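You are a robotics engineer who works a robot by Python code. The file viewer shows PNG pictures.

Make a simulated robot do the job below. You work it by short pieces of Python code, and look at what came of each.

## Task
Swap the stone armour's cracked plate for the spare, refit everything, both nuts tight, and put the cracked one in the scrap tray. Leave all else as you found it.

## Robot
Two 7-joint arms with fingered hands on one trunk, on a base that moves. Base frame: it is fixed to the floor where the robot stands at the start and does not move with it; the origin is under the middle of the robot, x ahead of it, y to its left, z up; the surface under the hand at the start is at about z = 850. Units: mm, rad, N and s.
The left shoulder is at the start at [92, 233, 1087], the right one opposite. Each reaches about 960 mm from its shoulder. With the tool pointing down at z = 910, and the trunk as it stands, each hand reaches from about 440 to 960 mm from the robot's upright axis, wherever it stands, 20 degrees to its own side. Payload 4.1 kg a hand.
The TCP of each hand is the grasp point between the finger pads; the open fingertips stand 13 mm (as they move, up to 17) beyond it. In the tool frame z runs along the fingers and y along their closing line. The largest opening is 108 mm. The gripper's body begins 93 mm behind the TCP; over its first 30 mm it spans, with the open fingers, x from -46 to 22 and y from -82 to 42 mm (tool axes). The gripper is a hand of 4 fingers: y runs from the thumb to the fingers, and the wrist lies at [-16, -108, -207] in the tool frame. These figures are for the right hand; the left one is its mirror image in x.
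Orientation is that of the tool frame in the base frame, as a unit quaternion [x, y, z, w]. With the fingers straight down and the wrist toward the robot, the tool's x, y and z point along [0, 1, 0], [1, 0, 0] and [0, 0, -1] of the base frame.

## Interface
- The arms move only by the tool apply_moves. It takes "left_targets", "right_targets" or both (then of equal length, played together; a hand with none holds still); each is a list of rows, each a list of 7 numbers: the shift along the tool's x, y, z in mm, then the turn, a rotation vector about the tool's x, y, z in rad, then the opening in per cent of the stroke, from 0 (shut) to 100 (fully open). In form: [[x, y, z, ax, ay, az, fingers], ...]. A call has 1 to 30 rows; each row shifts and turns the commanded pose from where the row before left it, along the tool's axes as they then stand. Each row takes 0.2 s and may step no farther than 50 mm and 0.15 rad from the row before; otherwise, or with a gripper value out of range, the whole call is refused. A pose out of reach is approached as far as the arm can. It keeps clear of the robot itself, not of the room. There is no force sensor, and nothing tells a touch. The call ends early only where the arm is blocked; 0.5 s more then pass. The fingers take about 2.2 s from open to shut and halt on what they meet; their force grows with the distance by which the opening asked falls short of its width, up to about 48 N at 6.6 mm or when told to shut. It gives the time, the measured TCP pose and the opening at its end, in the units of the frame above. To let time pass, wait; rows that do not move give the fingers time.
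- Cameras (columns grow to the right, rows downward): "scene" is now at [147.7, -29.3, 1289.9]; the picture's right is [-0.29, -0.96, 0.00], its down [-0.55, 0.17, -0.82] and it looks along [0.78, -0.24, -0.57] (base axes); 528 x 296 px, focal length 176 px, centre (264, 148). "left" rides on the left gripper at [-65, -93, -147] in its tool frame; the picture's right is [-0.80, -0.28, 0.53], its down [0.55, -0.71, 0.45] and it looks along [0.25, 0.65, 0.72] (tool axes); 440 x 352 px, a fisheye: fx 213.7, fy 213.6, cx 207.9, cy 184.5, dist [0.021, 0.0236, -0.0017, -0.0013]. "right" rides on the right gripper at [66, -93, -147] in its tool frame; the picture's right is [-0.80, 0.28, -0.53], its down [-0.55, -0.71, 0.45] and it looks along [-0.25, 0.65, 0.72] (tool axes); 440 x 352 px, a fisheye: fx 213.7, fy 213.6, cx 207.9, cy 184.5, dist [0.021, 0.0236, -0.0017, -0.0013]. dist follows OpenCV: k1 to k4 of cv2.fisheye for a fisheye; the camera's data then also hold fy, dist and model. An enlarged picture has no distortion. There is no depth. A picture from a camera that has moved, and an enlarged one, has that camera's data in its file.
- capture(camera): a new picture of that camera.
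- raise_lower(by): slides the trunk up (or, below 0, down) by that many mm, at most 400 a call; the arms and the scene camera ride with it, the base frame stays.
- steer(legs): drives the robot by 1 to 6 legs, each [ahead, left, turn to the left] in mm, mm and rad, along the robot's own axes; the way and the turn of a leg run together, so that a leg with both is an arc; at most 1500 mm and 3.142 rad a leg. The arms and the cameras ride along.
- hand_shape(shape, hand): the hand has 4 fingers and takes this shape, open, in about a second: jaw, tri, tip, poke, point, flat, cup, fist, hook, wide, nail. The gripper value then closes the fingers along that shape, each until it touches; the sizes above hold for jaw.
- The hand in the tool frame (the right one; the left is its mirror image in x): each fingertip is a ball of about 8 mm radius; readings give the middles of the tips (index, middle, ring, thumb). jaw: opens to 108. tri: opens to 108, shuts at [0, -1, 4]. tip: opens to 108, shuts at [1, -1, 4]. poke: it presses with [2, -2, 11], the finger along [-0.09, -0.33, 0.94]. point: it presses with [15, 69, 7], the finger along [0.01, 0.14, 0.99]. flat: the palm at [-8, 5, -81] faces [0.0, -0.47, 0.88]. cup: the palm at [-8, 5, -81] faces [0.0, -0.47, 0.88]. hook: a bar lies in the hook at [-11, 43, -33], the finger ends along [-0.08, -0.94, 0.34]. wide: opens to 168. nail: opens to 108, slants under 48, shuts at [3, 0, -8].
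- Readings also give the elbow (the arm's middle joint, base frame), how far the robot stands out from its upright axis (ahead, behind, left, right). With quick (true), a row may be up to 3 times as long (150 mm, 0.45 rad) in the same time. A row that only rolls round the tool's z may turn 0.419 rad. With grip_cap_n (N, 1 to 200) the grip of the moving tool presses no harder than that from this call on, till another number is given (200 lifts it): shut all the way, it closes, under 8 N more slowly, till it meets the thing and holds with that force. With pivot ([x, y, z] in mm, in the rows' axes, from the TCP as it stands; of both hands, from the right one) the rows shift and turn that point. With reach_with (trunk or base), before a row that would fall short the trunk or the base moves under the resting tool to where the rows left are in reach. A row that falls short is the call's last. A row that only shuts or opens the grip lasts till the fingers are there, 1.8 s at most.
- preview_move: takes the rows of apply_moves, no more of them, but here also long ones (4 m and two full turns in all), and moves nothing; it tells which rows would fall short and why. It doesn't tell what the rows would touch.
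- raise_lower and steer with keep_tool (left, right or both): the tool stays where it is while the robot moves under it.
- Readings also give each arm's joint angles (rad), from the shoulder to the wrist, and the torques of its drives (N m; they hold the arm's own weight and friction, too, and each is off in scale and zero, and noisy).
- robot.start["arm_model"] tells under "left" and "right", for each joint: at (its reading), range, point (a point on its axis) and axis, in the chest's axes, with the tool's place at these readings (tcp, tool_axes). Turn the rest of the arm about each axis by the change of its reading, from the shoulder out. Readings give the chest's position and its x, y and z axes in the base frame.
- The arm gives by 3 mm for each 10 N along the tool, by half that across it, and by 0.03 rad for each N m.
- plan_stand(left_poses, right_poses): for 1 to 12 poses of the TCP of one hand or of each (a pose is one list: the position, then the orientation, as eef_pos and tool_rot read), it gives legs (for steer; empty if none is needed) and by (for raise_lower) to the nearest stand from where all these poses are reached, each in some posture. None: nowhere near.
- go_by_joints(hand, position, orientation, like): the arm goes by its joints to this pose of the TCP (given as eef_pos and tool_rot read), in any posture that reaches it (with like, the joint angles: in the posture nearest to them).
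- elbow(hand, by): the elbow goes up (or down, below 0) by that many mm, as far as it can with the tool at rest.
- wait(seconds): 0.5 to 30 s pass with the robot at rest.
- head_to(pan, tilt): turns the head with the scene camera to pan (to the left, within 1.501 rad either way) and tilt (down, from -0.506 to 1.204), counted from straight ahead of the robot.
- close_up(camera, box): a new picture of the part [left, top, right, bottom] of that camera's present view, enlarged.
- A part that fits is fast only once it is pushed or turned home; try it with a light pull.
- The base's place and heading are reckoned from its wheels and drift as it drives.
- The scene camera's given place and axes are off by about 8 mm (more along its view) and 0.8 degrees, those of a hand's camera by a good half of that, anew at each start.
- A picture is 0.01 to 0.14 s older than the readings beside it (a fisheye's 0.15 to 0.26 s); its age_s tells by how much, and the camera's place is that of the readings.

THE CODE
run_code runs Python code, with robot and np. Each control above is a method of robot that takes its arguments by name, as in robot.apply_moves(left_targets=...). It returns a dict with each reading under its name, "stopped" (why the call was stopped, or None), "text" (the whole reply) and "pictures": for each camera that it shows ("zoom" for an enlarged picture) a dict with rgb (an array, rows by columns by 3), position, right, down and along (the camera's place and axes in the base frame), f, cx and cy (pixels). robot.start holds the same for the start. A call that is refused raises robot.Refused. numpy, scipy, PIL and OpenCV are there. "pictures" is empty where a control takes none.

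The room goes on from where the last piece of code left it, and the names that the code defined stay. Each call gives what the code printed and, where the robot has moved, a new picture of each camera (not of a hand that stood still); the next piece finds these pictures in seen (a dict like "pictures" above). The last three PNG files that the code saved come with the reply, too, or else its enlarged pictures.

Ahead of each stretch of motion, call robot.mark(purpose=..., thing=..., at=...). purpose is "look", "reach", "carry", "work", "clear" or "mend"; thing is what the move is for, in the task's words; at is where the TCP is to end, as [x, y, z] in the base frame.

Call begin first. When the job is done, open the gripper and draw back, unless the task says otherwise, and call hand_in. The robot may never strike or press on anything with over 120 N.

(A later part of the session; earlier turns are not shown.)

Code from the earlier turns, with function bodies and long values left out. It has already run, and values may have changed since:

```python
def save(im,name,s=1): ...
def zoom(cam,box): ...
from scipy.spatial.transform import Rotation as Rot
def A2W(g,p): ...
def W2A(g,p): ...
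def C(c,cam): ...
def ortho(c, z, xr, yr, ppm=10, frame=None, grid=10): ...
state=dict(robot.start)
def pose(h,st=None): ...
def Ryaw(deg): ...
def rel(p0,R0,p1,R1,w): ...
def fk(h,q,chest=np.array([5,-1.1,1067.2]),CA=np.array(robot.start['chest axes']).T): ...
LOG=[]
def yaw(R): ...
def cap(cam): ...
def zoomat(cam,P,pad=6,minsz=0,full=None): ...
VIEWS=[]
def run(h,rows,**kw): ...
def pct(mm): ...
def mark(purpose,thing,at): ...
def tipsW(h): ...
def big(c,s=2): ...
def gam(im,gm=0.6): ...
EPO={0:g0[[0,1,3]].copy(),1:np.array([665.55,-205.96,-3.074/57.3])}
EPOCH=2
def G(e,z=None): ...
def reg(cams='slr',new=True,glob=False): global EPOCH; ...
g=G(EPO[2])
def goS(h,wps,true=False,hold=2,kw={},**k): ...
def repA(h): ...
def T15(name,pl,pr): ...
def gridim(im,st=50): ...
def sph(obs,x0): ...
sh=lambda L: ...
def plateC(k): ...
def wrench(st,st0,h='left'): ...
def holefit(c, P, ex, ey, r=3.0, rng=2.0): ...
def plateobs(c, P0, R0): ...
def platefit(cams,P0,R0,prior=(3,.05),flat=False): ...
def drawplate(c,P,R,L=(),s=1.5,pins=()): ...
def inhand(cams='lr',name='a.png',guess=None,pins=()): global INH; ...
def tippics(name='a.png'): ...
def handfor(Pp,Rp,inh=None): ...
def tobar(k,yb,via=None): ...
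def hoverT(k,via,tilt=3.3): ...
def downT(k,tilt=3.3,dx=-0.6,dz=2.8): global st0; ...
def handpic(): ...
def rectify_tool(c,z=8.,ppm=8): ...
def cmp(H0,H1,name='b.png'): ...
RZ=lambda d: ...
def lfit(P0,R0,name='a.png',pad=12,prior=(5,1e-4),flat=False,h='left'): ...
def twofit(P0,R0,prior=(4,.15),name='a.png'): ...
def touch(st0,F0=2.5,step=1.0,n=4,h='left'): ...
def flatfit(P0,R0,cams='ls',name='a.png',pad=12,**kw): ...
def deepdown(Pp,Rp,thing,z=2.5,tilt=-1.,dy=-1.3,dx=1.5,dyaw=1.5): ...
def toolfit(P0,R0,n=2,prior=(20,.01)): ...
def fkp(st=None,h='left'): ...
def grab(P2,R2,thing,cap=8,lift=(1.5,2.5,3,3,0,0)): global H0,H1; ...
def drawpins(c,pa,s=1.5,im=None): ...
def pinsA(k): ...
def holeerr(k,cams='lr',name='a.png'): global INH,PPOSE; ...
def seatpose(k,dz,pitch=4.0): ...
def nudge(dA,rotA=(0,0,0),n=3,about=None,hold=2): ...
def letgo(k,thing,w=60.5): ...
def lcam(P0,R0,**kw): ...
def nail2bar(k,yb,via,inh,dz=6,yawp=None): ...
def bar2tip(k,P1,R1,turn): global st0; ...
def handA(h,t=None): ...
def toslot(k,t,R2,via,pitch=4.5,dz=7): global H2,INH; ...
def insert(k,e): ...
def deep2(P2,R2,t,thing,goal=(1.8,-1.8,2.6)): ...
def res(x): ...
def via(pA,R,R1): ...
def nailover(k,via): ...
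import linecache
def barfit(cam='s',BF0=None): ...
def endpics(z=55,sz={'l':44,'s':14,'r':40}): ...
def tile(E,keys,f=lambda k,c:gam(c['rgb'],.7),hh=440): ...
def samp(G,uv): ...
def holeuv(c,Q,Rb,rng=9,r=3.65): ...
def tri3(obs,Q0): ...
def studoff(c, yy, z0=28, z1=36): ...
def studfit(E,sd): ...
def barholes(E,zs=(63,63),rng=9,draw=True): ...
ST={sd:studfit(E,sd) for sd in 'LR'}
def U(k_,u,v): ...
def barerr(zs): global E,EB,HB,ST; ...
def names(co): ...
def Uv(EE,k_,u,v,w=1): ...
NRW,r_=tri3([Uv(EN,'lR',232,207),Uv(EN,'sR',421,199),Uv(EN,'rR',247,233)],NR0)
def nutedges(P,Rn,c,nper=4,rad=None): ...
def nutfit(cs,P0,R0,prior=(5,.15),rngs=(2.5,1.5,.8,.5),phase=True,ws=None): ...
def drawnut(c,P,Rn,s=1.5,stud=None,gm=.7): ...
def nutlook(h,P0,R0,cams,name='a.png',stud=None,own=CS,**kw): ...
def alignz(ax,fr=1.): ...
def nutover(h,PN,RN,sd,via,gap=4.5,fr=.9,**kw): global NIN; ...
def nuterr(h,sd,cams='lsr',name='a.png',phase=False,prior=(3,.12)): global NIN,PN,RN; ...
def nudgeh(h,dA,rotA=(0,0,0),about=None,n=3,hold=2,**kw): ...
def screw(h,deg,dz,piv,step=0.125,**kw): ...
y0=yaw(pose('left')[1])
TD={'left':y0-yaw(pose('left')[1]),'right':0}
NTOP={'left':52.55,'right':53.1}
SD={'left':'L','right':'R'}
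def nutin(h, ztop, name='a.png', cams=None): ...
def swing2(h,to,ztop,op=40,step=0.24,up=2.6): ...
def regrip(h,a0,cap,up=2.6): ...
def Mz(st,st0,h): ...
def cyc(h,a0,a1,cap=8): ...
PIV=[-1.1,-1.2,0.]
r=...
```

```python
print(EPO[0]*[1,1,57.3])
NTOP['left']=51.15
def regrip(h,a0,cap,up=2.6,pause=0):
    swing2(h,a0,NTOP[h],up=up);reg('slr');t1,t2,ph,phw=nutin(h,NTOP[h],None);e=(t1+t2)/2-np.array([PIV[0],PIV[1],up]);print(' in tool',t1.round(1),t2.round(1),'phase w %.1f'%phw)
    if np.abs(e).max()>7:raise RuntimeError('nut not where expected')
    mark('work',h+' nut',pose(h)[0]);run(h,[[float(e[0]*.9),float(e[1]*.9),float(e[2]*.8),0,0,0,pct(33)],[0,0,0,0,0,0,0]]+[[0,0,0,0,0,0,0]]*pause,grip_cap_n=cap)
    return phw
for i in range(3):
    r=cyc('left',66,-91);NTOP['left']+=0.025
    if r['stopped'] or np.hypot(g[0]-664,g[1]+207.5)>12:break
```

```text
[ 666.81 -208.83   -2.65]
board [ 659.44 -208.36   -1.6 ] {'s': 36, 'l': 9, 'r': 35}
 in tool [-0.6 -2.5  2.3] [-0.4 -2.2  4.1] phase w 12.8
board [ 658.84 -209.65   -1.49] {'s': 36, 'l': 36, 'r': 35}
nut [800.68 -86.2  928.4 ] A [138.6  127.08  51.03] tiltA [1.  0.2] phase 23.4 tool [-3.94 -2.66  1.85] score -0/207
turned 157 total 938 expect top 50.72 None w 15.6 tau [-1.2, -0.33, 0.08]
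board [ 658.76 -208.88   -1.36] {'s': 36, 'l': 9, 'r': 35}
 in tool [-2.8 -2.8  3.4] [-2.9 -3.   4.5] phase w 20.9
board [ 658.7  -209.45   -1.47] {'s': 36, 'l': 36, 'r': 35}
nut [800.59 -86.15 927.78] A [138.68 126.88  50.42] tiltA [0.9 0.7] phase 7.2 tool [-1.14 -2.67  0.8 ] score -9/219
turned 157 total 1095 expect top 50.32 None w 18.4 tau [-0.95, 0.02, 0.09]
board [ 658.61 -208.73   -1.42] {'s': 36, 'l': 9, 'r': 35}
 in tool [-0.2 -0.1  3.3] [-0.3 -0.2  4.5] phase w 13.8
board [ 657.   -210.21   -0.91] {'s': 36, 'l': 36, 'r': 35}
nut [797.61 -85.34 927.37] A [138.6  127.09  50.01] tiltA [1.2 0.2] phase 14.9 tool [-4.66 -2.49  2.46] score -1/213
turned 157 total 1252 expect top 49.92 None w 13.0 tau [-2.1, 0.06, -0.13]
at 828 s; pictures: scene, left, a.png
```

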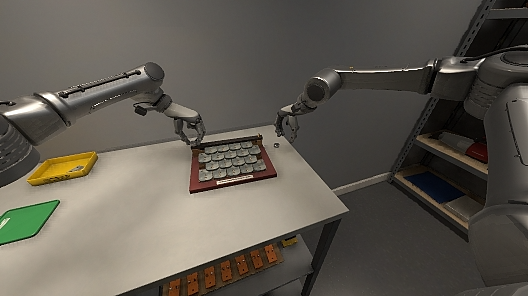

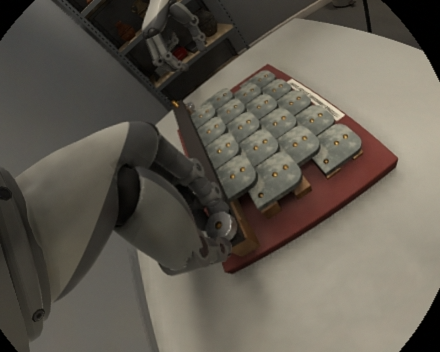

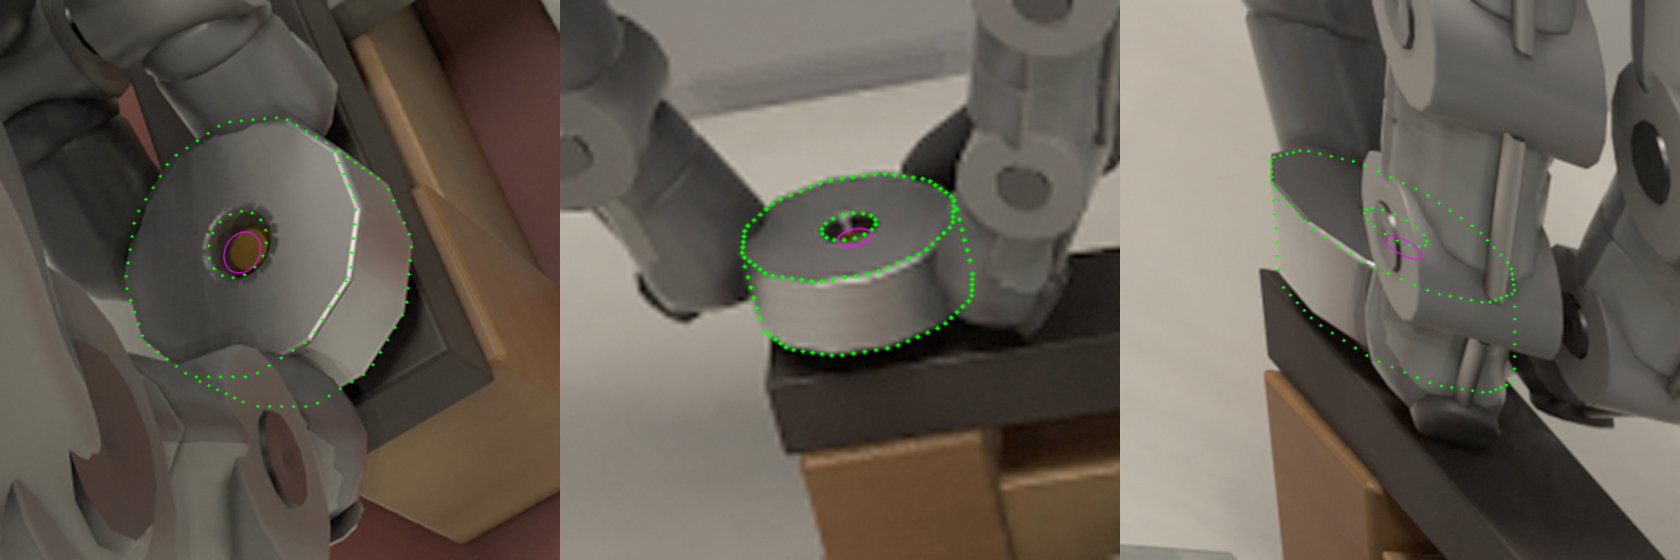

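```python
NTOP['left']=49.95
def part(h,deg,dz=0.,piv=None,step=0.125,name='a.png',**kw):
    y0=yaw(pose(h)[1]);r=screw(h,-deg,dz,piv or PIV,step=step,**kw);y1=yaw(pose(h)[1]);reg('slr');t1,t2,ph,phw=nutin(h,NTOP[h],name)
    print('  hand %.1f->%.1f  nut phase in hand %.1f, on board %.1f'%(y0,y1,ph,(phw-np.degrees(g[3]))%30),'tool',t1.round(1),'w',state[h+'_width'],'tau',state[h+'_joint torques'][4:],r['stopped']);return r
sA=state;regrip('left',66,8);sB=state
t1,t2,ph,phw=nutin('left',NTOP['left'],None);print('gripped: phase in hand %.1f'%ph,t1.round(1),state['left_width'],state['left_joint torques'][4:])
for i in range(3):part('left',52,0.2)
TD['left']+=156;NTOP['left']-=0.4
P,Rn=nutlook('left',A2W(g,(*ST['L'],NTOP['left'])),Rot.identity(),'lsr',stud=A2W(g,(*ST['L'],48)),prior=(1.5,.01))
```

```text
board [ 657.44 -209.07   -0.71] {'s': 36, 'l': 9, 'r': 35}
 in tool [-1.7 -3.5  3.1] [-1.5 -3.   5.5] phase w 14.5
gripped: phase in hand 20.9 [-0.7 -1.   1.7] 16.7 [-1.73, -0.27, 0.14]
board [ 657.69 -209.66   -0.94] {'s': 36, 'l': 22, 'r': 35}
  hand 65.9->14.3  nut phase in hand 8.4, on board 6.9 tool [-2.3 -1.8  1.7] w 16.2 tau [-1.36, 0.14, 0.12] None
board [ 656.91 -209.91   -0.87] {'s': 36, 'l': 36, 'r': 35}
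  hand 14.3->-37.9  nut phase in hand 6.5, on board 16.4 tool [-3.3 -2.7  1.9] w 16.0 tau [-0.92, 0.1, -0.02] None
board [ 656.49 -209.84   -0.8 ] {'s': 36, 'l': 36, 'r': 35}
  hand -37.9->-90.0  nut phase in hand 7.0, on board 23.8 tool [-4.3 -1.6  0.2] w 16.1 tau [-1.06, -0.56, 0.11] None
nut [796.86 -84.59 927.15] A [138.6  127.2   49.78] tiltA [1.  0.3] phase 25.9 tool [-4.22 -1.69  0.21] score -1/211
at 842 s; pictures: scene, left, a.png
```

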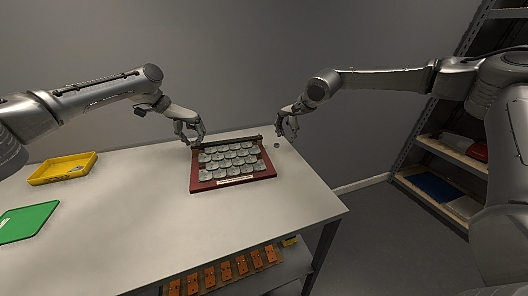

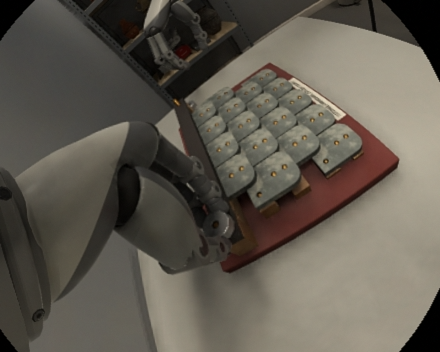

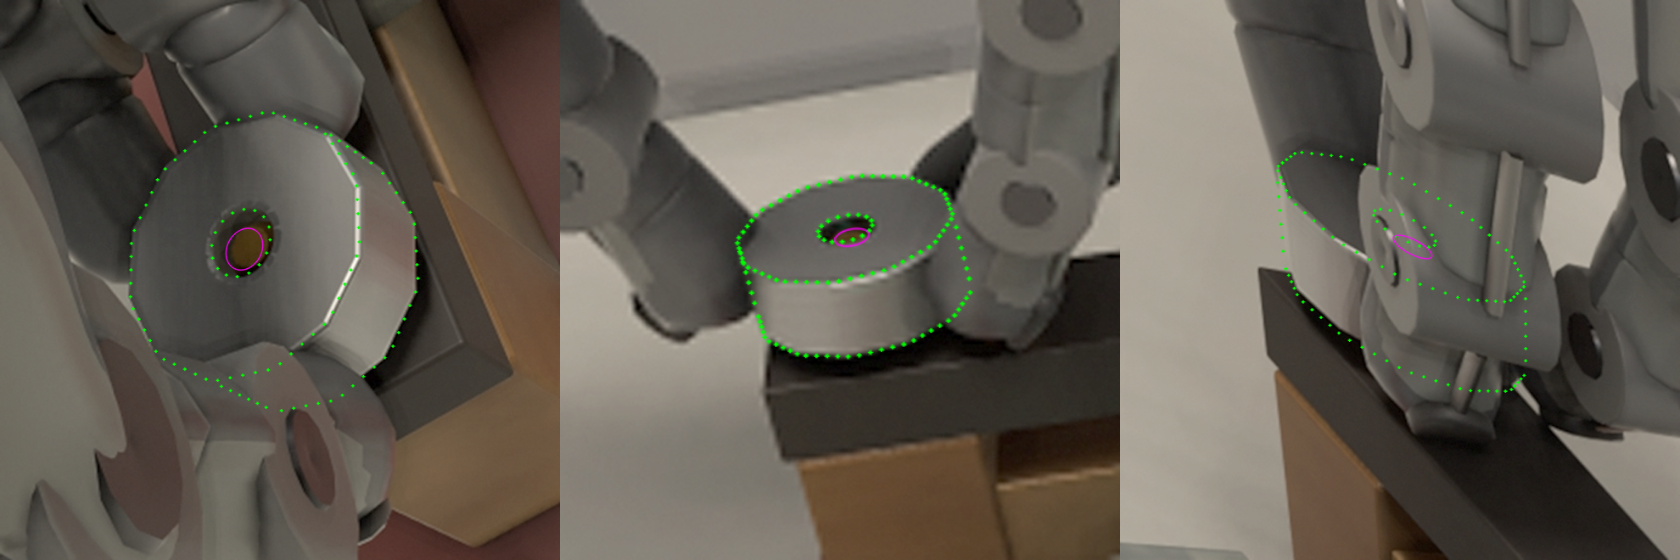

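```python
NTOP['left']=49.5
def part(h,deg,dz=0.,piv=None,step=0.125,name='a.png',**kw):
    y0=yaw(pose(h)[1]);r=screw(h,-deg,dz,piv or PIV,step=step,**kw);y1=yaw(pose(h)[1]);reg('slr');t1,t2,ph,phw=nutin(h,NTOP[h],name)
    print('  hand %.1f->%.1f  nut phase in hand %.1f, on board %.1f'%(y0,y1,ph,(phw-np.degrees(g[3]))%30),'tool',t1.round(1),'w',state[h+'_width'],'tau',state[h+'_joint torques'],r['stopped']);return ph,t1
regrip('left',66,18,up=2.8,pause=5);sB=state
t1,t2,ph0,phw=nutin('left',NTOP['left'],None);print('gripped: phase in hand %.1f, on board %.1f'%(ph0,(phw-np.degrees(g[3]))%30),t1.round(1),state['left_width'],state['left_joint torques'])
PIVL=[-1.6,-1.4,0]
for i in range(4):
    gy=g[3];ph,t1=part('left',39,0.15,piv=PIVL);dph=(ph-ph0+15)%30-15;ph0=ph
    if (i>0 and abs(dph)>3.5) or abs(dph)>8 or abs(g[3]-gy)>np.radians(1.2):print('stopped following',dph);break
```

```text
board [ 656.34 -209.14   -0.74] {'s': 36, 'l': 9, 'r': 35}
 in tool [-2.3 -1.5  1.8] [-2.  -0.7  4.8] phase w 22.5
gripped: phase in hand 10.6, on board 26.1 [-0.6  0.7  3.6] 21.6 [25.57, 13.33, 1.13, -7.18, -2.47, -1.28, 0.18]
board [ 657.15 -209.3    -0.8 ] {'s': 36, 'l': 12, 'r': 35}
  hand 66.0->27.1  nut phase in hand 15.9, on board 11.9 tool [-1.4 -0.1  3. ] w 21.2 tau [24.93, 11.45, 3.23, -7.9, -2.11, -1.04, 0.14] None
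board [ 658.16 -208.68   -1.1 ] {'s': 36, 'l': 29, 'r': 35}
  hand 27.1->-12.0  nut phase in hand 11.2, on board 7.9 tool [-1.3  0.3  2.6] w 21.1 tau [25.17, 8.67, 6.15, -6.99, -1.65, -0.33, 0.01] None
stopped following -4.764325427792016
at 853 s; pictures: scene, left, a.png
```

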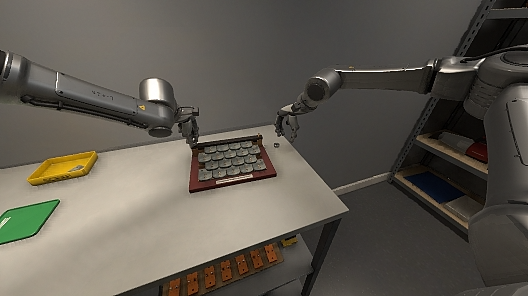

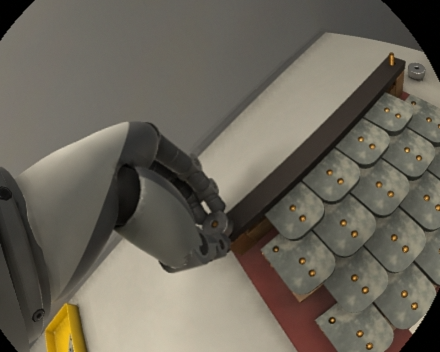

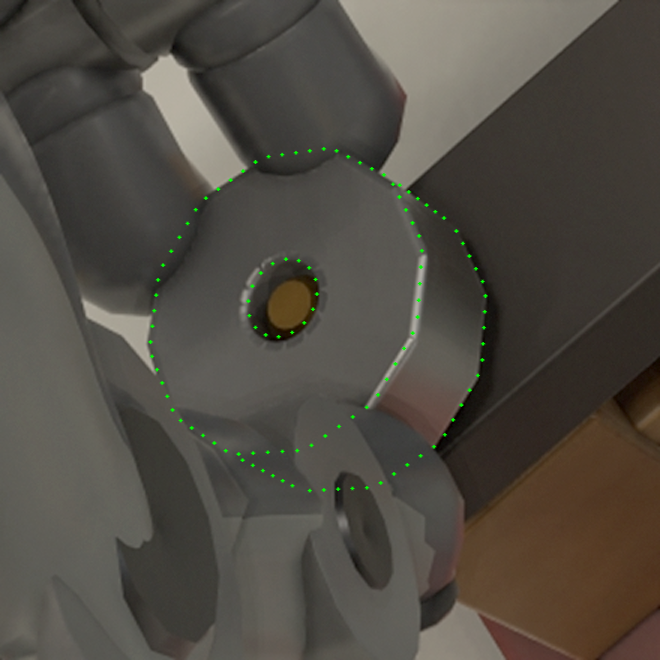

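```python
def regr(h,st):
    q=np.array(st[h+'_joint angles']);p,Rt,pts_,axs=fk(h,q);Rt=Rt if isinstance(Rt,np.ndarray) else Rt.as_matrix();z=np.array([0,0,1.]);out=[]
    for j in range(7):
        u=np.cross(z,axs[j])
        f_=[1.,u@(p-pts_[j])/1000]+[u@Rt[:,i] for i in range(3)]
        for l in range(j,6):
            a1=axs[l];a2=axs[l+1];f_+=[u@(pts_[l+1]-pts_[j])/1000,u@a1,u@a2,u@np.cross(a1,a2)]
        out.append(np.array(f_))
    return out,p,pts_,axs
GM={}
def fitG(h,S):
    Rg=[regr(h,s)[0] for s in S];GM[h]=[];sd=[]
    for j in range(7):
        A_=np.array([r[j] for r in Rg]);y=np.array([s[h+'_joint torques'][j] for s in S]);w=np.ones(len(y))
        for it in range(6):
            x=np.linalg.solve(A_.T@(A_*w[:,None])+1e-3*np.eye(A_.shape[1]),A_.T@(w*y));r=y-A_@x;s_=1.48*np.median(np.abs(r))+1e-3;w=1/(1+(r/s_/1.5)**2)
        GM[h].append(x);sd.append(s_)
    GM[h+'sd']=np.array(sd);print(h,len(S),'sd',np.round(sd,3))
def extw(h,st):
    rg,p,pts_,axs=regr(h,st);dt=np.array([st[h+'_joint torques'][j]-rg[j]@GM[h][j] for j in range(7)]);w=1/GM[h+'sd']
    J=np.vstack([np.cross(axs,(p-pts_)/1000).T,axs.T]).T;A_=J*w[:,None];pri=np.diag(1/np.array([20,20,20,.12,.12,2.])**2)
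    Hh=A_.T@A_+pri;x=np.linalg.solve(Hh,A_.T@(dt*w));return x.round(2),np.sqrt(np.linalg.inv(Hh)[5,5]).round(2)
def uniq(h,f_):
    S=[];last=None
    for s in LOG:
        if h+'_joint torques' in s and f_(s) and s[h+'_joint angles']!=last:S.append(s);last=s[h+'_joint angles']
    return S
fitG('left',uniq('left',lambda s:s['left_width']>30))
for s in LOG[-26:]:print(s['time'],'yaw %.0f'%yaw(pose('left',s)[1]),s['left_width'],*extw('left',s))
print('removal')
for s in [s for s in LOG if s['time']<60]:
    if s['left_width']<30:print(s['time'],'yaw %.0f'%yaw(pose('left',s)[1]),s['left_width'],*extw('left',s))
```

```text
left 271 sd [0.5  0.52 0.23 0.26 0.08 0.07 0.04]
763.4 yaw 66 19.8 [-0.11 -0.56 -0.01 -0.02  0.02  0.02] 0.08
768.7 yaw -91 12.6 [-3.68  2.78  0.51  0.05  0.    0.01] 0.08
773.9 yaw 66 39.8 [ 0.47  0.31 -0.68 -0.02 -0.05  0.01] 0.08
775.8 yaw 66 18.8 [ 0.21 -0.89  0.38  0.03 -0.04  0.05] 0.08
781.1 yaw -91 18.7 [-2.43  4.67  0.08  0.05  0.01  0.02] 0.08
785.5 yaw 66 41.6 [-0.11  0.32  0.1  -0.01  0.04 -0.02] 0.08
787.6 yaw 66 15.6 [-0.07 -1.24 -0.23 -0.05 -0.02 -0.02] 0.08
792.9 yaw -91 14.7 [-1.79  4.22  0.68  0.04  0.02 -0.01] 0.08
797.2 yaw 66 41.1 [-0.06  0.42 -0.14 -0.01  0.05  0.01] 0.08
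799.3 yaw 66 20.5 [-0.12 -0.51  0.37  0.   -0.01  0.07] 0.08
804.6 yaw -91 15.6 [-1.32  4.76  1.83  0.06  0.01 -0.01] 0.08
808.9 yaw 66 41.7 [-0.32  0.22  0.79 -0.02  0.03 -0.  ] 0.08
810.5 yaw 66 18.4 [-1.21 -1.11 -0.05 -0.01 -0.03  0.04] 0.08
815.8 yaw -91 18.4 [-0.62  2.6   0.45  0.05  0.01  0.03] 0.08
820.2 yaw 66 40.3 [ 0.19  0.05  0.15  0.01  0.02 -0.01] 0.08
822.7 yaw 66 14.9 [-0.2  -2.04  0.44 -0.11  0.06 -0.01] 0.08
828.0 yaw -91 13.0 [ 2.33  6.39  0.63  0.07  0.01 -0.06] 0.08
832.2 yaw 66 40.5 [-0.42  0.2   0.84 -0.04  0.03 -0.03] 0.08
834.3 yaw 66 16.7 [ 0.85  0.1  -0.44 -0.02 -0.01  0.04] 0.08
836.8 yaw 14 16.2 [-2.42 -1.17  1.86  0.02 -0.06  0.05] 0.07
839.3 yaw -38 16.0 [-4.22  2.68  1.53  0.02  0.05 -0.07] 0.09
841.8 yaw -90 16.1 [-2.7   4.87  0.72  0.06 -0.03  0.02] 0.08
846.3 yaw 66 41.4 [ 0.01  0.23  0.97 -0.09  0.04 -0.01] 0.08
849.2 yaw 66 21.6 [ 2.95  6.25  0.39 -0.01 -0.01  0.01] 0.08
851.3 yaw 27 21.2 [ 5.49  4.54 -0.02 -0.02 -0.05  0.01] 0.07
853.4 yaw -12 21.1 [ 3.98  2.44  0.21 -0.01 -0.08  0.  ] 0.07
removal
9.2 yaw -93 18.5 [-1.15  0.28  0.11 -0.03  0.   -0.02] 0.08
11.4 yaw -35 13.4 [3.13 5.17 0.74 0.01 0.   0.01] 0.07
14.9 yaw 80 14.8 [-5.07  2.8   0.75  0.02 -0.01 -0.03] 0.08
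22.5 yaw -85 19.7 [-0.42  1.98  0.23 -0.06  0.02 -0.04] 0.08
28.0 yaw 65 18.6 [ 5.69  1.66  0.04 -0.02 -0.03  0.06] 0.08
35.1 yaw -92 18.6 [ 0.82  1.77 -0.3  -0.03 -0.    0.  ] 0.08
40.4 yaw 68 18.5 [-4.5   0.42  2.51  0.04  0.01 -0.02] 0.08
46.8 yaw -92 19.3 [ 0.13  0.3   0.41 -0.08  0.   -0.01] 0.08
52.1 yaw 68 19.4 [-0.47 -1.85  2.61 -0.08  0.04  0.06] 0.08
58.1 yaw -92 18.8 [ 0.03  1.01 -0.82 -0.04  0.01 -0.04] 0.08
at 853 s; pictures: none, as the robot has not moved
```

```python
def part(h,deg,dz=0.,piv=None,step=0.125,name='a.png',**kw):
    y0=yaw(pose(h)[1]);r=screw(h,-deg,dz,piv or PIV,step=step,**kw);y1=yaw(pose(h)[1]);reg('slr');t1,t2,ph,phw=nutin(h,NTOP[h],name);W=extw(h,state)[0]
    print('  hand %.1f->%.1f  nut phase in hand %.1f, on board %.1f'%(y0,y1,ph,(phw-np.degrees(g[3]))%30),'tool',t1.round(1),'w',state[h+'_width'],'F',W[:3],'Mz',W[5],r['stopped']);return ph,W
for i in range(2):
    gy=g[3];ph,W=part('left',39,0.1,piv=[-1.2,-0.4,0])
    if abs(W[5])>0.17 or abs(g[3]-gy)>np.radians(1.2):break
P,Rn=nutlook('left',A2W(g,(*ST['L'],49.4)),Rot.identity(),'lsr',name='b.png',stud=A2W(g,(*ST['L'],48)),prior=(1.5,.01))
```

```text
board [ 658.15 -207.     -1.34] {'s': 36, 'l': 31, 'r': 35}
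  hand -12.0->-50.7  nut phase in hand 13.7, on board 26.9 tool [ 0.4 -0.2  4.3] w 20.7 F [2.37 1.05 0.09] Mz 0.02 None
board [ 657.66 -208.67   -1.04] {'s': 36, 'l': 36, 'r': 35}
  hand -50.7->-89.5  nut phase in hand 11.3, on board 20.2 tool [-2.5  0.7  3.4] w 21.7 F [ 1.69 -1.94 -0.55] Mz 0.0 None
nut [798.76 -84.06 926.6 ] A [138.82 127.15  49.23] tiltA [1.2 1.2] phase 14.0 tool [-2.11  0.75  3.66] score -6/219
at 857 s; pictures: scene, left, a.png, b.png
```

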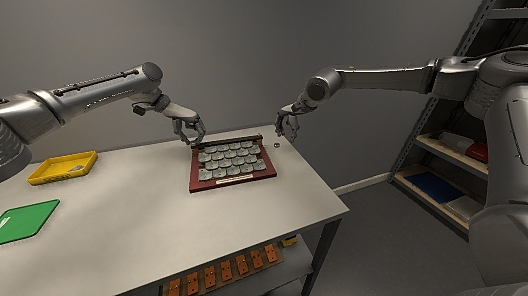

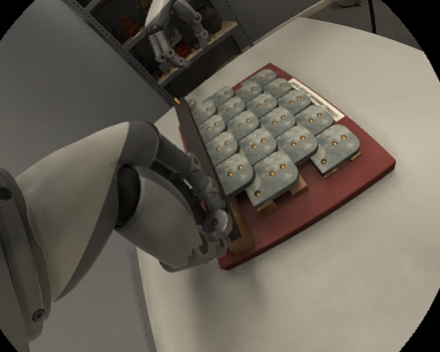

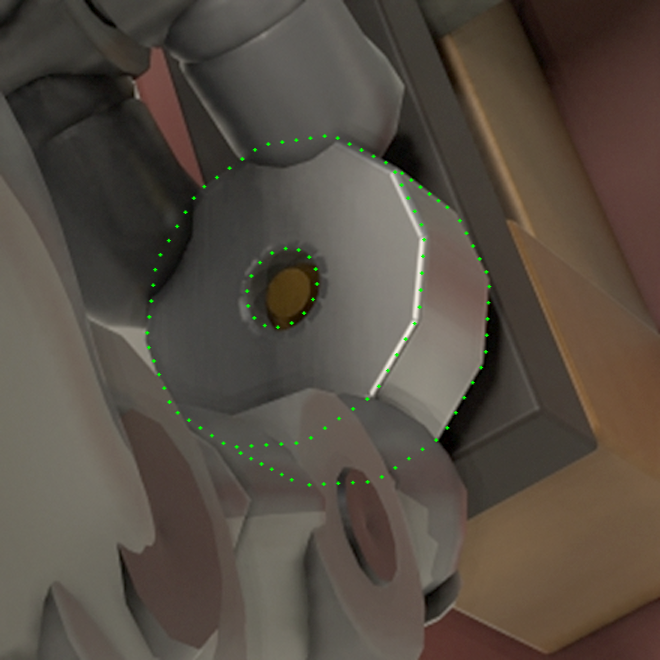

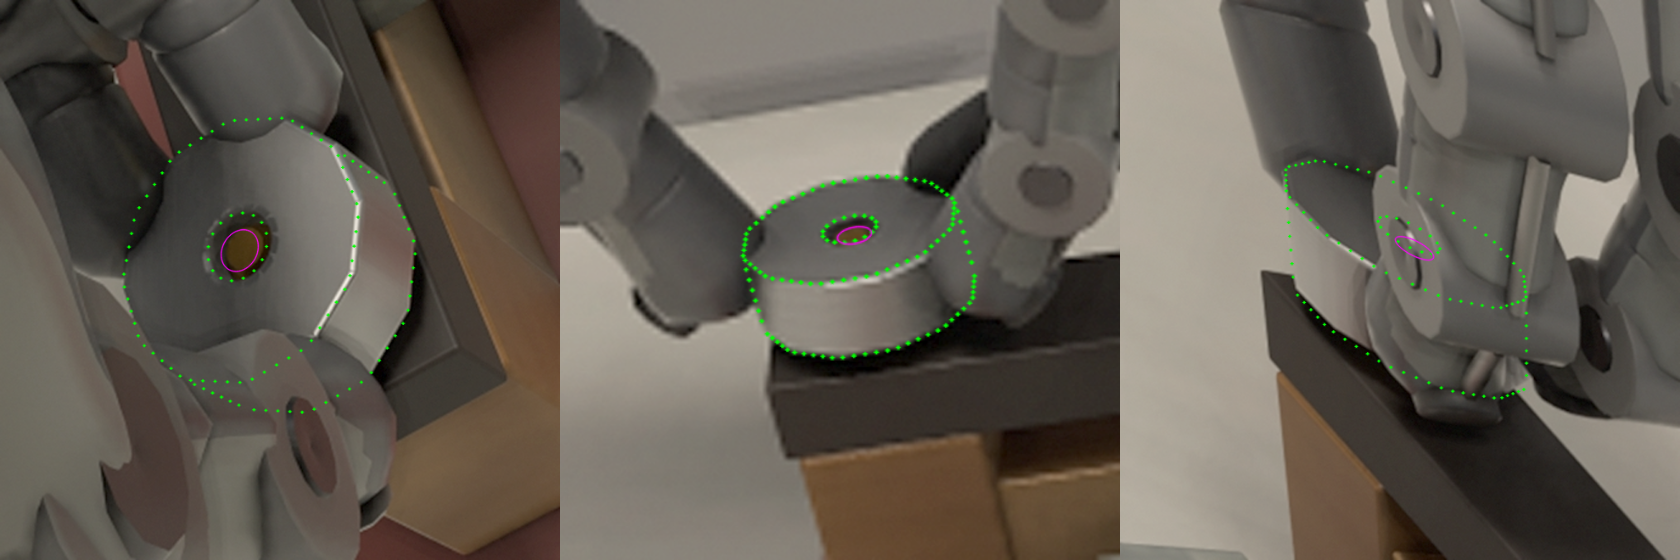

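```python
NTOP['left']=49.1;PIV=[-1.0,-0.6,0.]
regrip('left',66,22,up=2.3,pause=5)
t1,t2,ph0,phw=nutin('left',NTOP['left'],None);print('gripped: phase in hand %.1f, on board %.1f'%(ph0,(phw-np.degrees(g[3]))%30),t1.round(1),state['left_width'],extw('left',state))
for i in range(6):
    gy=g[3];ph,W=part('left',22 if i<5 else 22,0.05,piv=[-1.2,-0.4,0],step=0.11);dph=(ph-ph0+15)%30-15;ph0=ph
    if abs(W[5])>0.17 or abs(g[3]-gy)>np.radians(1.2) or (i>0 and abs(dph)>7):break
```

```text
board [ 657.71 -207.8    -0.89] {'s': 36, 'l': 9, 'r': 35}
 in tool [0.4 0.5 1.9] [0.6 0.6 3.4] phase w 18.7
gripped: phase in hand 17.8, on board 18.9 [-2.7  1.2  2.5] 20.3 (array([ 4.22,  3.94, -0.21, -0.04,  0.  ,  0.01]), np.float64(0.08))
board [ 658.98 -207.55   -1.22] {'s': 36, 'l': 9, 'r': 35}
  hand 65.9->43.9  nut phase in hand 10.5, on board 4.7 tool [-3.5  1.9  3. ] w 17.1 F [2.83 1.81 0.08] Mz -0.13 None
board [ 659.62 -207.64   -1.35] {'s': 36, 'l': 19, 'r': 35}
  hand 43.9->22.0  nut phase in hand 28.6, on board 24.8 tool [-4.   4.2  3.2] w 16.3 F [ 5.56 -0.14 -0.24] Mz -0.17 None
at 867 s; pictures: scene, left, a.png
```

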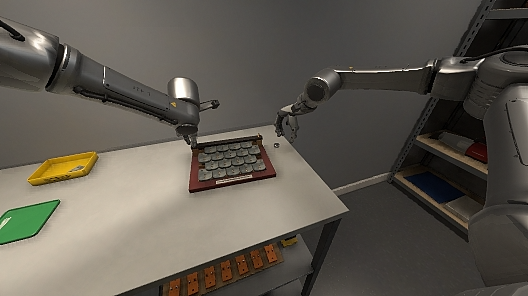

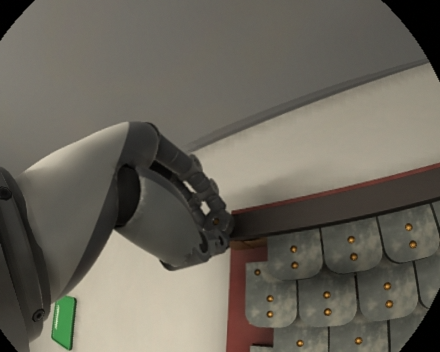

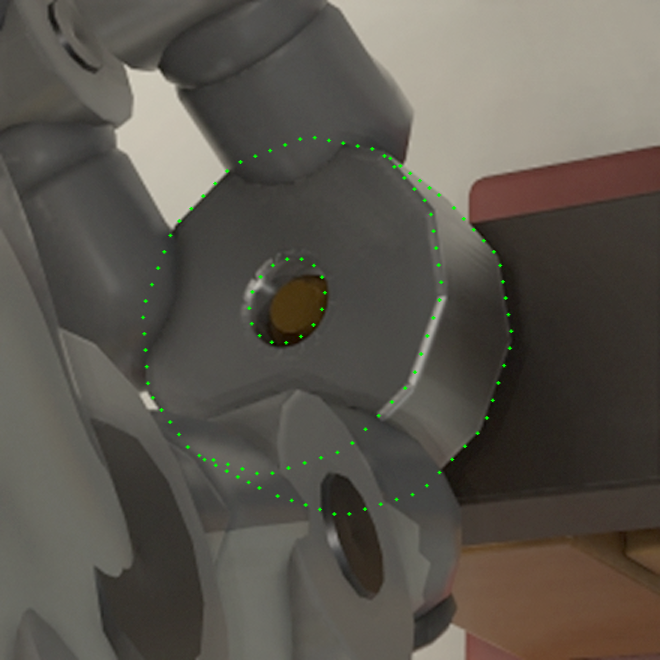

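```python
NTOP['left']=49.0
for i in range(2):
    gy=g[3];ph,W=part('left',18,0.0,piv=[-2.5,2.0,0],step=0.08,grip_cap_n=36);print(state['left_fingertips'])
    if abs(W[5])>0.6 or abs(g[3]-gy)>np.radians(1.5):break
```

```text
board [ 661.01 -200.86   -0.79] {'s': 3, 'l': 0, 'r': 0}
  hand 22.0->3.8  nut phase in hand 20.3, on board 14.3 tool [5.6 3.3 3.2] w 0.0 F [-0.65 -2.1   0.26] Mz -0.08 None
[[-11.8, 6.6, 2.1], [11.4, -16.3, -8.5], [26.8, -7.1, -65.0], [-5.7, 17.9, -7.4]]
Traceback (most recent call last):
  File "code231", line 3, in <module>
    gy=g[3];ph,W=part('left',18,0.0,piv=[-2.5,2.0,0],step=0.08,grip_cap_n=36);print(state['left_fingertips'])
                 ~~~~^^^^^^^^^^^^^^^^^^^^^^^^^^^^^^^^^^^^^^^^^^^^^^^^^^^^^^^^
  File "code229", line 2, in part
    y0=yaw(pose(h)[1]);r=screw(h,-deg,dz,piv or PIV,step=step,**kw);y1=yaw(pose(h)[1]);reg('slr');t1,t2,ph,phw=nutin(h,NTOP[h],name);W=extw(h,state)[0]
                                                                                       ~~~^^^^^^^
  File "code24", line 54, in reg
    out={c:look(c) for c in cams};refit(glob,local=not glob)
                                  ~~~~~^^^^^^^^^^^^^^^^^^^^^
  File "code24", line 23, in refit
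    x0=np.r_[X[:18],ZA,np.concatenate([EPO[e] for e in eps]),np.concatenate([NU.get(s,np.zeros(6)) for s in shots])]
                       ~~~~~~~~~~~~~~^^^^^^^^^^^^^^^^^^^^^^^
ValueError: need at least one array to concatenate
at 871 s; pictures: scene, left, a.png
```

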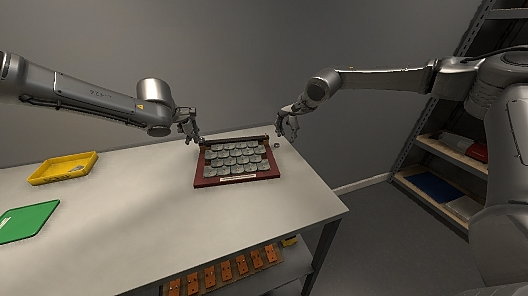

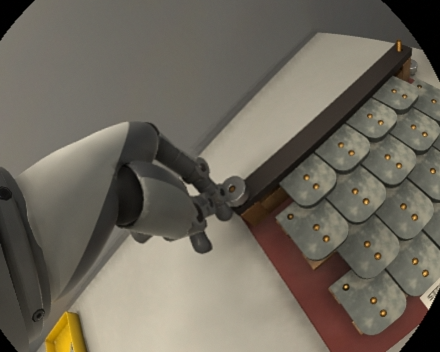

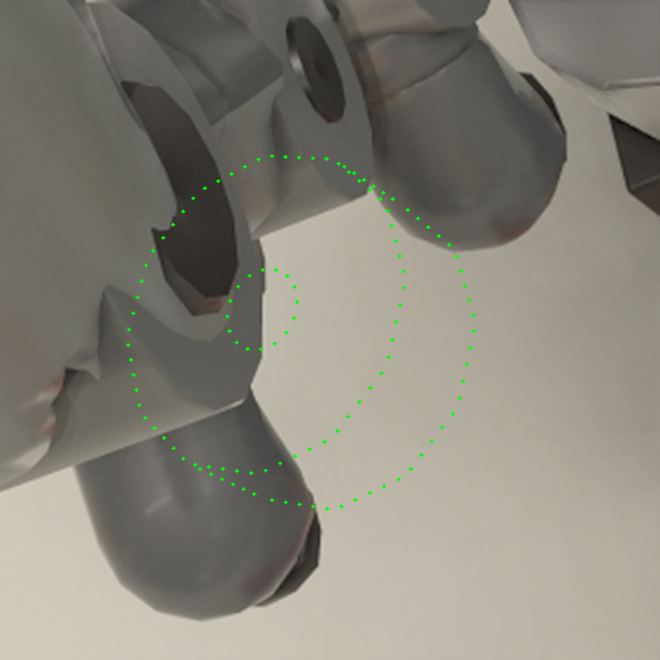

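```python
print(pose('left')[0],state['left_fingertips'])
cS=C(zoom('scene',[180,125,300,195]),'s');save(gam(big(cS,2.4),.7),'a.png')
gOld=G(np.array([659.62,-207.64,-1.35/57.3]))
save(gam(ortho(cS,0,(-60,190),(-230,190),ppm=3,frame=gOld,grid=20),.7),'b.png')
save(gam(big(cap('r'),2.2),.7),'c.png')
```

```text
[801.1 -82.  930.7] [[-11.8, 6.6, 2.1], [10.7, -15.0, -7.0], [28.5, -5.6, -70.9], [-5.7, 17.9, -7.4]]
at 871 s; pictures: a.png, b.png, c.png
```

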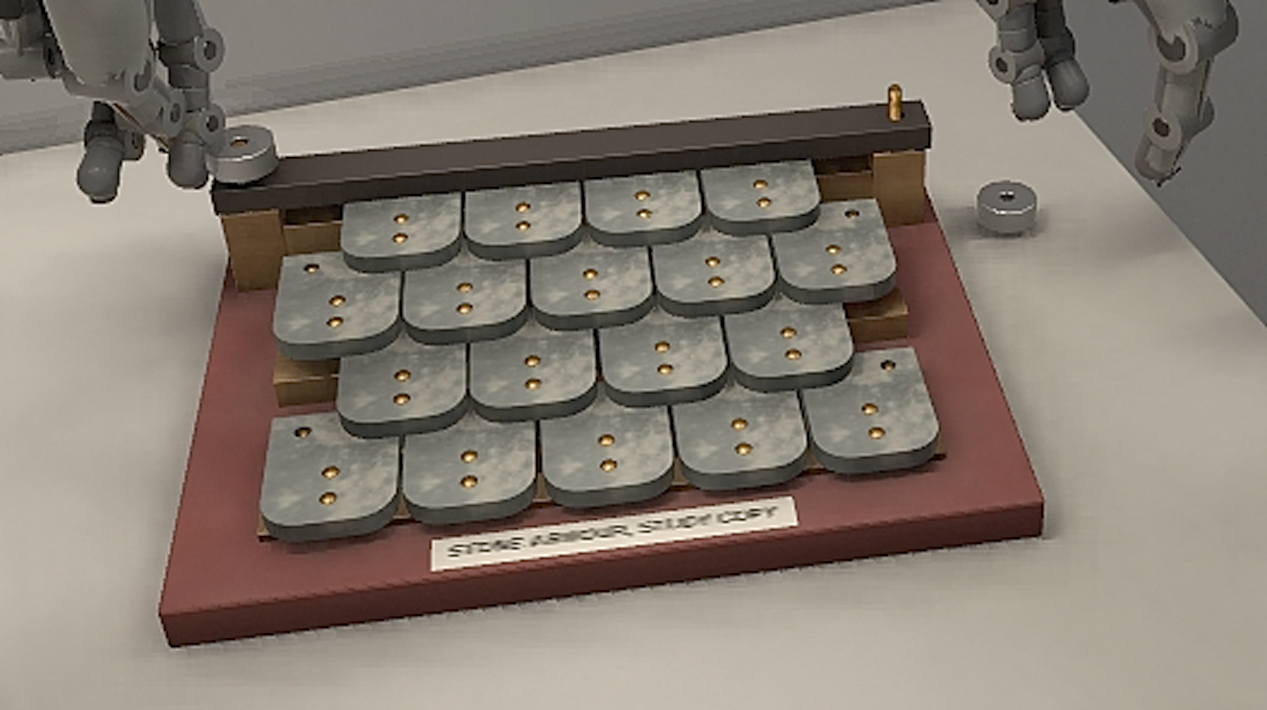

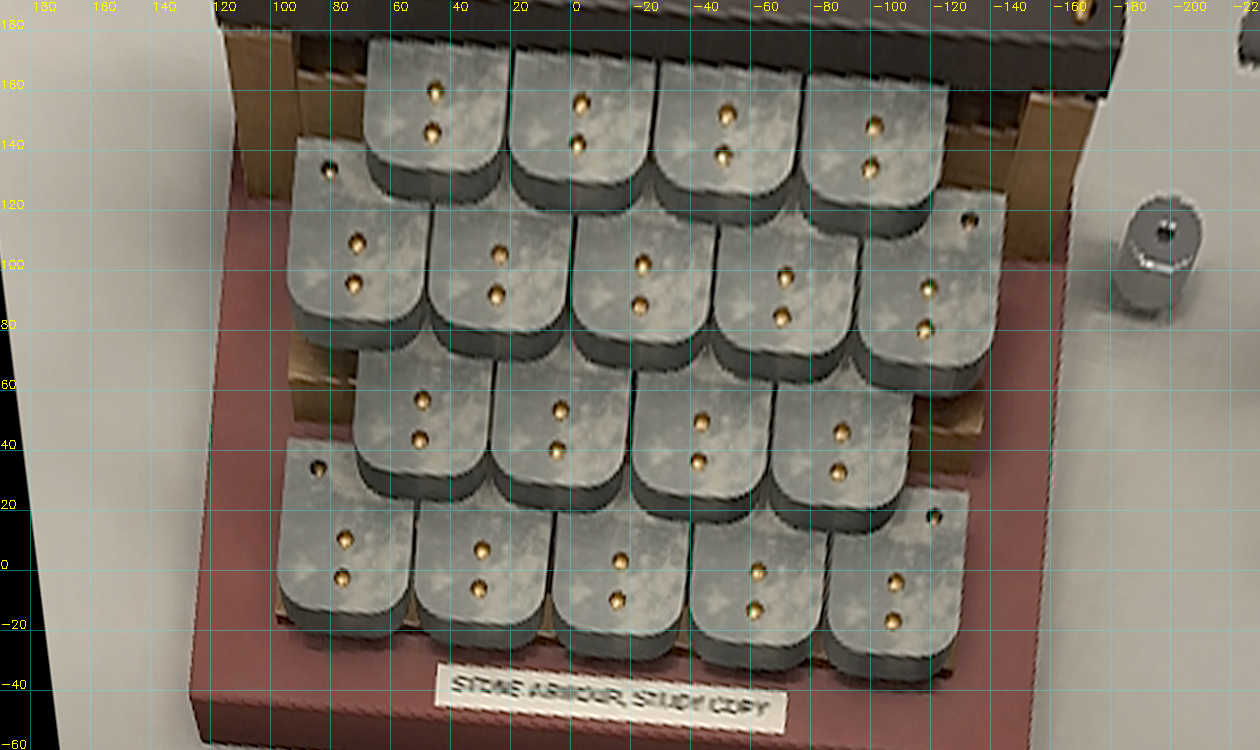

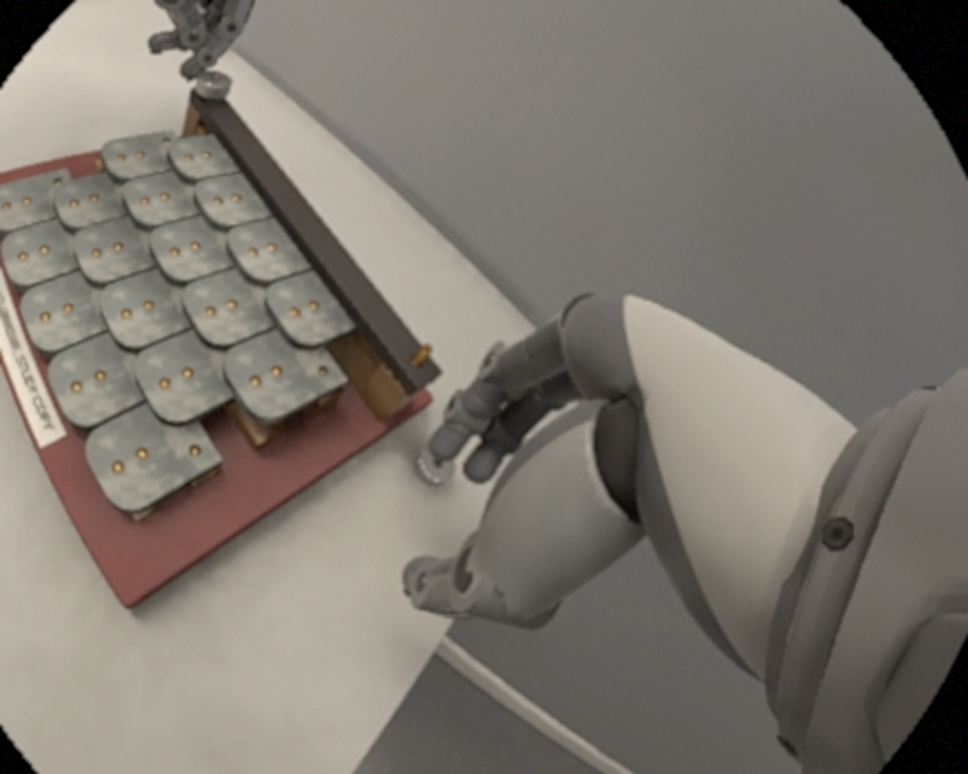

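```python
VIEWS[:]=[v for v in VIEWS if v['shot'][1]<868]
o_=A2W(gOld,(2.7,-16.8,0));EPO[EPOCH]=np.array([o_[0],o_[1],gOld[3]-np.radians(4.55)]);g=G(EPO[EPOCH])
reg('slr');reg('slr');repA('left')
P,Rn=nutlook('left',A2W(g,(*ST['L'],49.0)),Rot.identity(),'lsr',name='a.png',stud=A2W(g,(*ST['L'],48)),prior=(1.5,.01))
print('tips A',W2A(g,tipsW('left')));print('right nut A',W2A(g,NRW))
# original tight state, for comparison
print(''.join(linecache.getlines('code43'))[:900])
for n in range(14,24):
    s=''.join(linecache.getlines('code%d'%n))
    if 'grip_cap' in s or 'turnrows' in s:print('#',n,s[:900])
```

```text
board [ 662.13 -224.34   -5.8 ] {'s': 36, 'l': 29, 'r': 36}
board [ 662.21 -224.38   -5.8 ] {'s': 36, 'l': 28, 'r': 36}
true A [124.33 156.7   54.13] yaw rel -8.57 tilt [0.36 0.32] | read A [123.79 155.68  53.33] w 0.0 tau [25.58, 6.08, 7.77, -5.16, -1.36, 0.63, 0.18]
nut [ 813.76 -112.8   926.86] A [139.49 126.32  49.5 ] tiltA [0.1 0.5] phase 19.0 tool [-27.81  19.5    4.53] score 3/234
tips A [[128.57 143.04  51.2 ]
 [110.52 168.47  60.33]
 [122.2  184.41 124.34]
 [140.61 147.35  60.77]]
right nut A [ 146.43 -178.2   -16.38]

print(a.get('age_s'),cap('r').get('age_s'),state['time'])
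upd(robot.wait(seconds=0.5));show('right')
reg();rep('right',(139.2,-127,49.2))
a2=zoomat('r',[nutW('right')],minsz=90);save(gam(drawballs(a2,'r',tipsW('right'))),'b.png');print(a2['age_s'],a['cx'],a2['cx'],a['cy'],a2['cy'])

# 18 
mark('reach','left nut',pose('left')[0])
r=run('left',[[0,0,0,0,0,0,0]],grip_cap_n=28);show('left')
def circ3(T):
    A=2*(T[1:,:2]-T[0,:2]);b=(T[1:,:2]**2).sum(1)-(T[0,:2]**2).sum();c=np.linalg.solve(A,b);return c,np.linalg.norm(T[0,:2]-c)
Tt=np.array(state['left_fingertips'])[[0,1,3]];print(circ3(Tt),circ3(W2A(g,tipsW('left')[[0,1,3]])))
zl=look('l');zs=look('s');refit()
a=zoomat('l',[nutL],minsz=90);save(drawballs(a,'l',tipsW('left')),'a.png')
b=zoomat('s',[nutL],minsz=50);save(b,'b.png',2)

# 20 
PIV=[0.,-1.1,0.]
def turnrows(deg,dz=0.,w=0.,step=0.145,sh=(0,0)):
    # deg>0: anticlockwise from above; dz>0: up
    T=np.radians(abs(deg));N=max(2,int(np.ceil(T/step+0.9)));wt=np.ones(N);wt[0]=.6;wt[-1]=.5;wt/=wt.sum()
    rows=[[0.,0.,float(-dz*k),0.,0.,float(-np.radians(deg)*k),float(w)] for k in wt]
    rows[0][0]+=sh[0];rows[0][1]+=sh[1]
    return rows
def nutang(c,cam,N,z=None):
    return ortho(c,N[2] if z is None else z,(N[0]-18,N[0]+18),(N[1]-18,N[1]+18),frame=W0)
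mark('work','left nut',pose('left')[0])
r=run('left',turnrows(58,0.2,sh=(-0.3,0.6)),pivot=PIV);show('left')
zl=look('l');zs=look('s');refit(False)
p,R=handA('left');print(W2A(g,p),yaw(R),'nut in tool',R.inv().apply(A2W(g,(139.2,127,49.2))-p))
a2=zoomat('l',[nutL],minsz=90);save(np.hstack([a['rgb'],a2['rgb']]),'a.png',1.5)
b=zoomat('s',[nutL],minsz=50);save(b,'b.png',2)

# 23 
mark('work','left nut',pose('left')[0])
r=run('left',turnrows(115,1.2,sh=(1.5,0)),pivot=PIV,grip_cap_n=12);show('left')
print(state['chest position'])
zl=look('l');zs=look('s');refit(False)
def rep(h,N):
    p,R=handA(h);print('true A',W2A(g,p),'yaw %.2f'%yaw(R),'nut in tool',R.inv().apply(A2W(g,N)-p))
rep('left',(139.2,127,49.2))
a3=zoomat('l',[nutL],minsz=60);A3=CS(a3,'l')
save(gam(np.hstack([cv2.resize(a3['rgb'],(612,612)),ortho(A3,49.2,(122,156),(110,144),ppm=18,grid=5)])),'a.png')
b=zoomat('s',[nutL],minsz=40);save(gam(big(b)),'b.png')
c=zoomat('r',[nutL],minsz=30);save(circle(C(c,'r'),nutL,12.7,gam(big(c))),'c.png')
at 871 s; pictures: a.png
```

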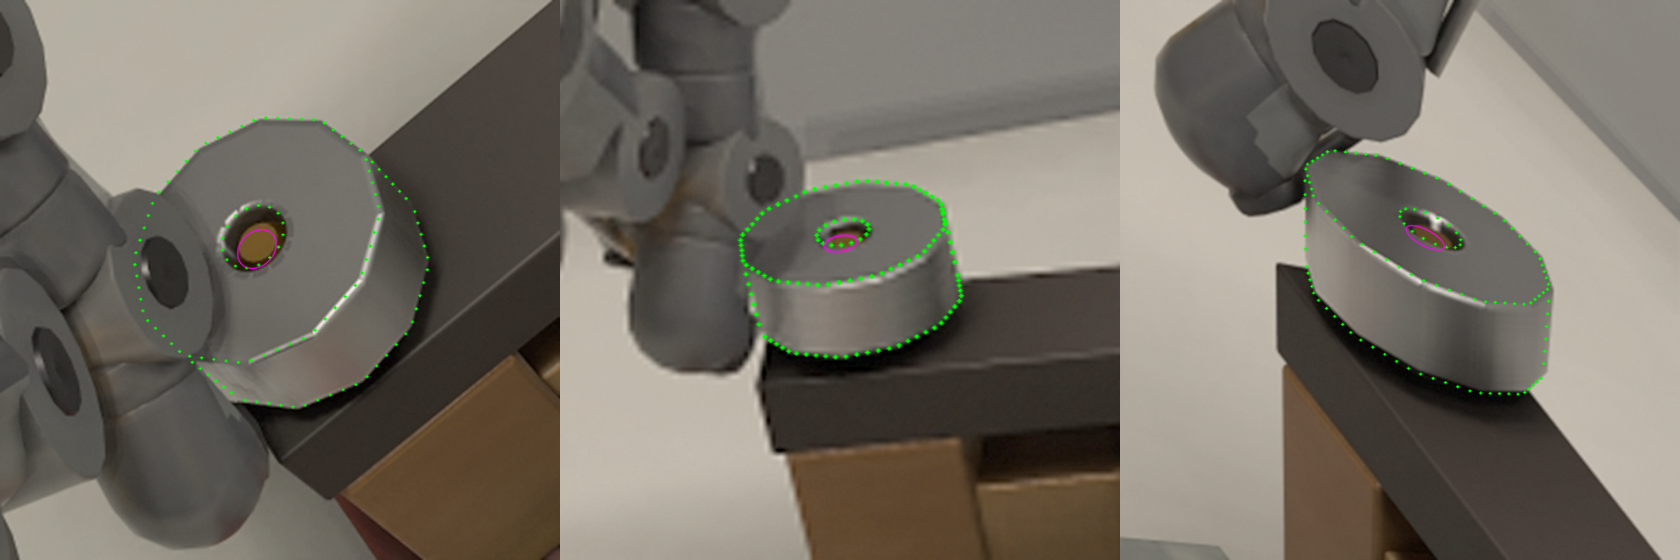

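```python
NTOP['left']=49.2;PIV=[-0.3,-1.1,0.]
p,R=pose('left');R1=Ryaw(-60);N=A2W(g,(*ST['L'],49.2));P=N+[0,0,2.2]-R1.apply(PIV);mark('mend','left nut',P)
goS('left',[(p+[-1,4,3],R,0),(p+[-1,5,24],R,0)],v=9,rnd=3,hold=0)
goS('left',[(p+[3,-2,28],Ryaw(-28),pct(42))],v=9,hold=1,kw={'grip_cap_n':10})
goS('left',[(P+[0,0,22],R1,pct(42)),(P+[0,0,16],R1,pct(41))],v=10,rnd=6,hold=3)
reg('slr');t1,t2,ph,phw=nutin('left',49.2);print(t1,t2,state['left_width'],state['left_fingertips'])
```

```text
board [ 662.62 -224.69   -5.86] {'s': 36, 'l': 36, 'r': 36}
[-2.16  2.   18.32] [-2.1   1.5  18.68] 42.4 [[-8.9, 28.7, 4.3], [8.1, 28.9, 4.6], [27.1, -8.0, -59.9], [1.8, -29.6, 2.4]]
at 876 s; pictures: scene, left, a.png
```

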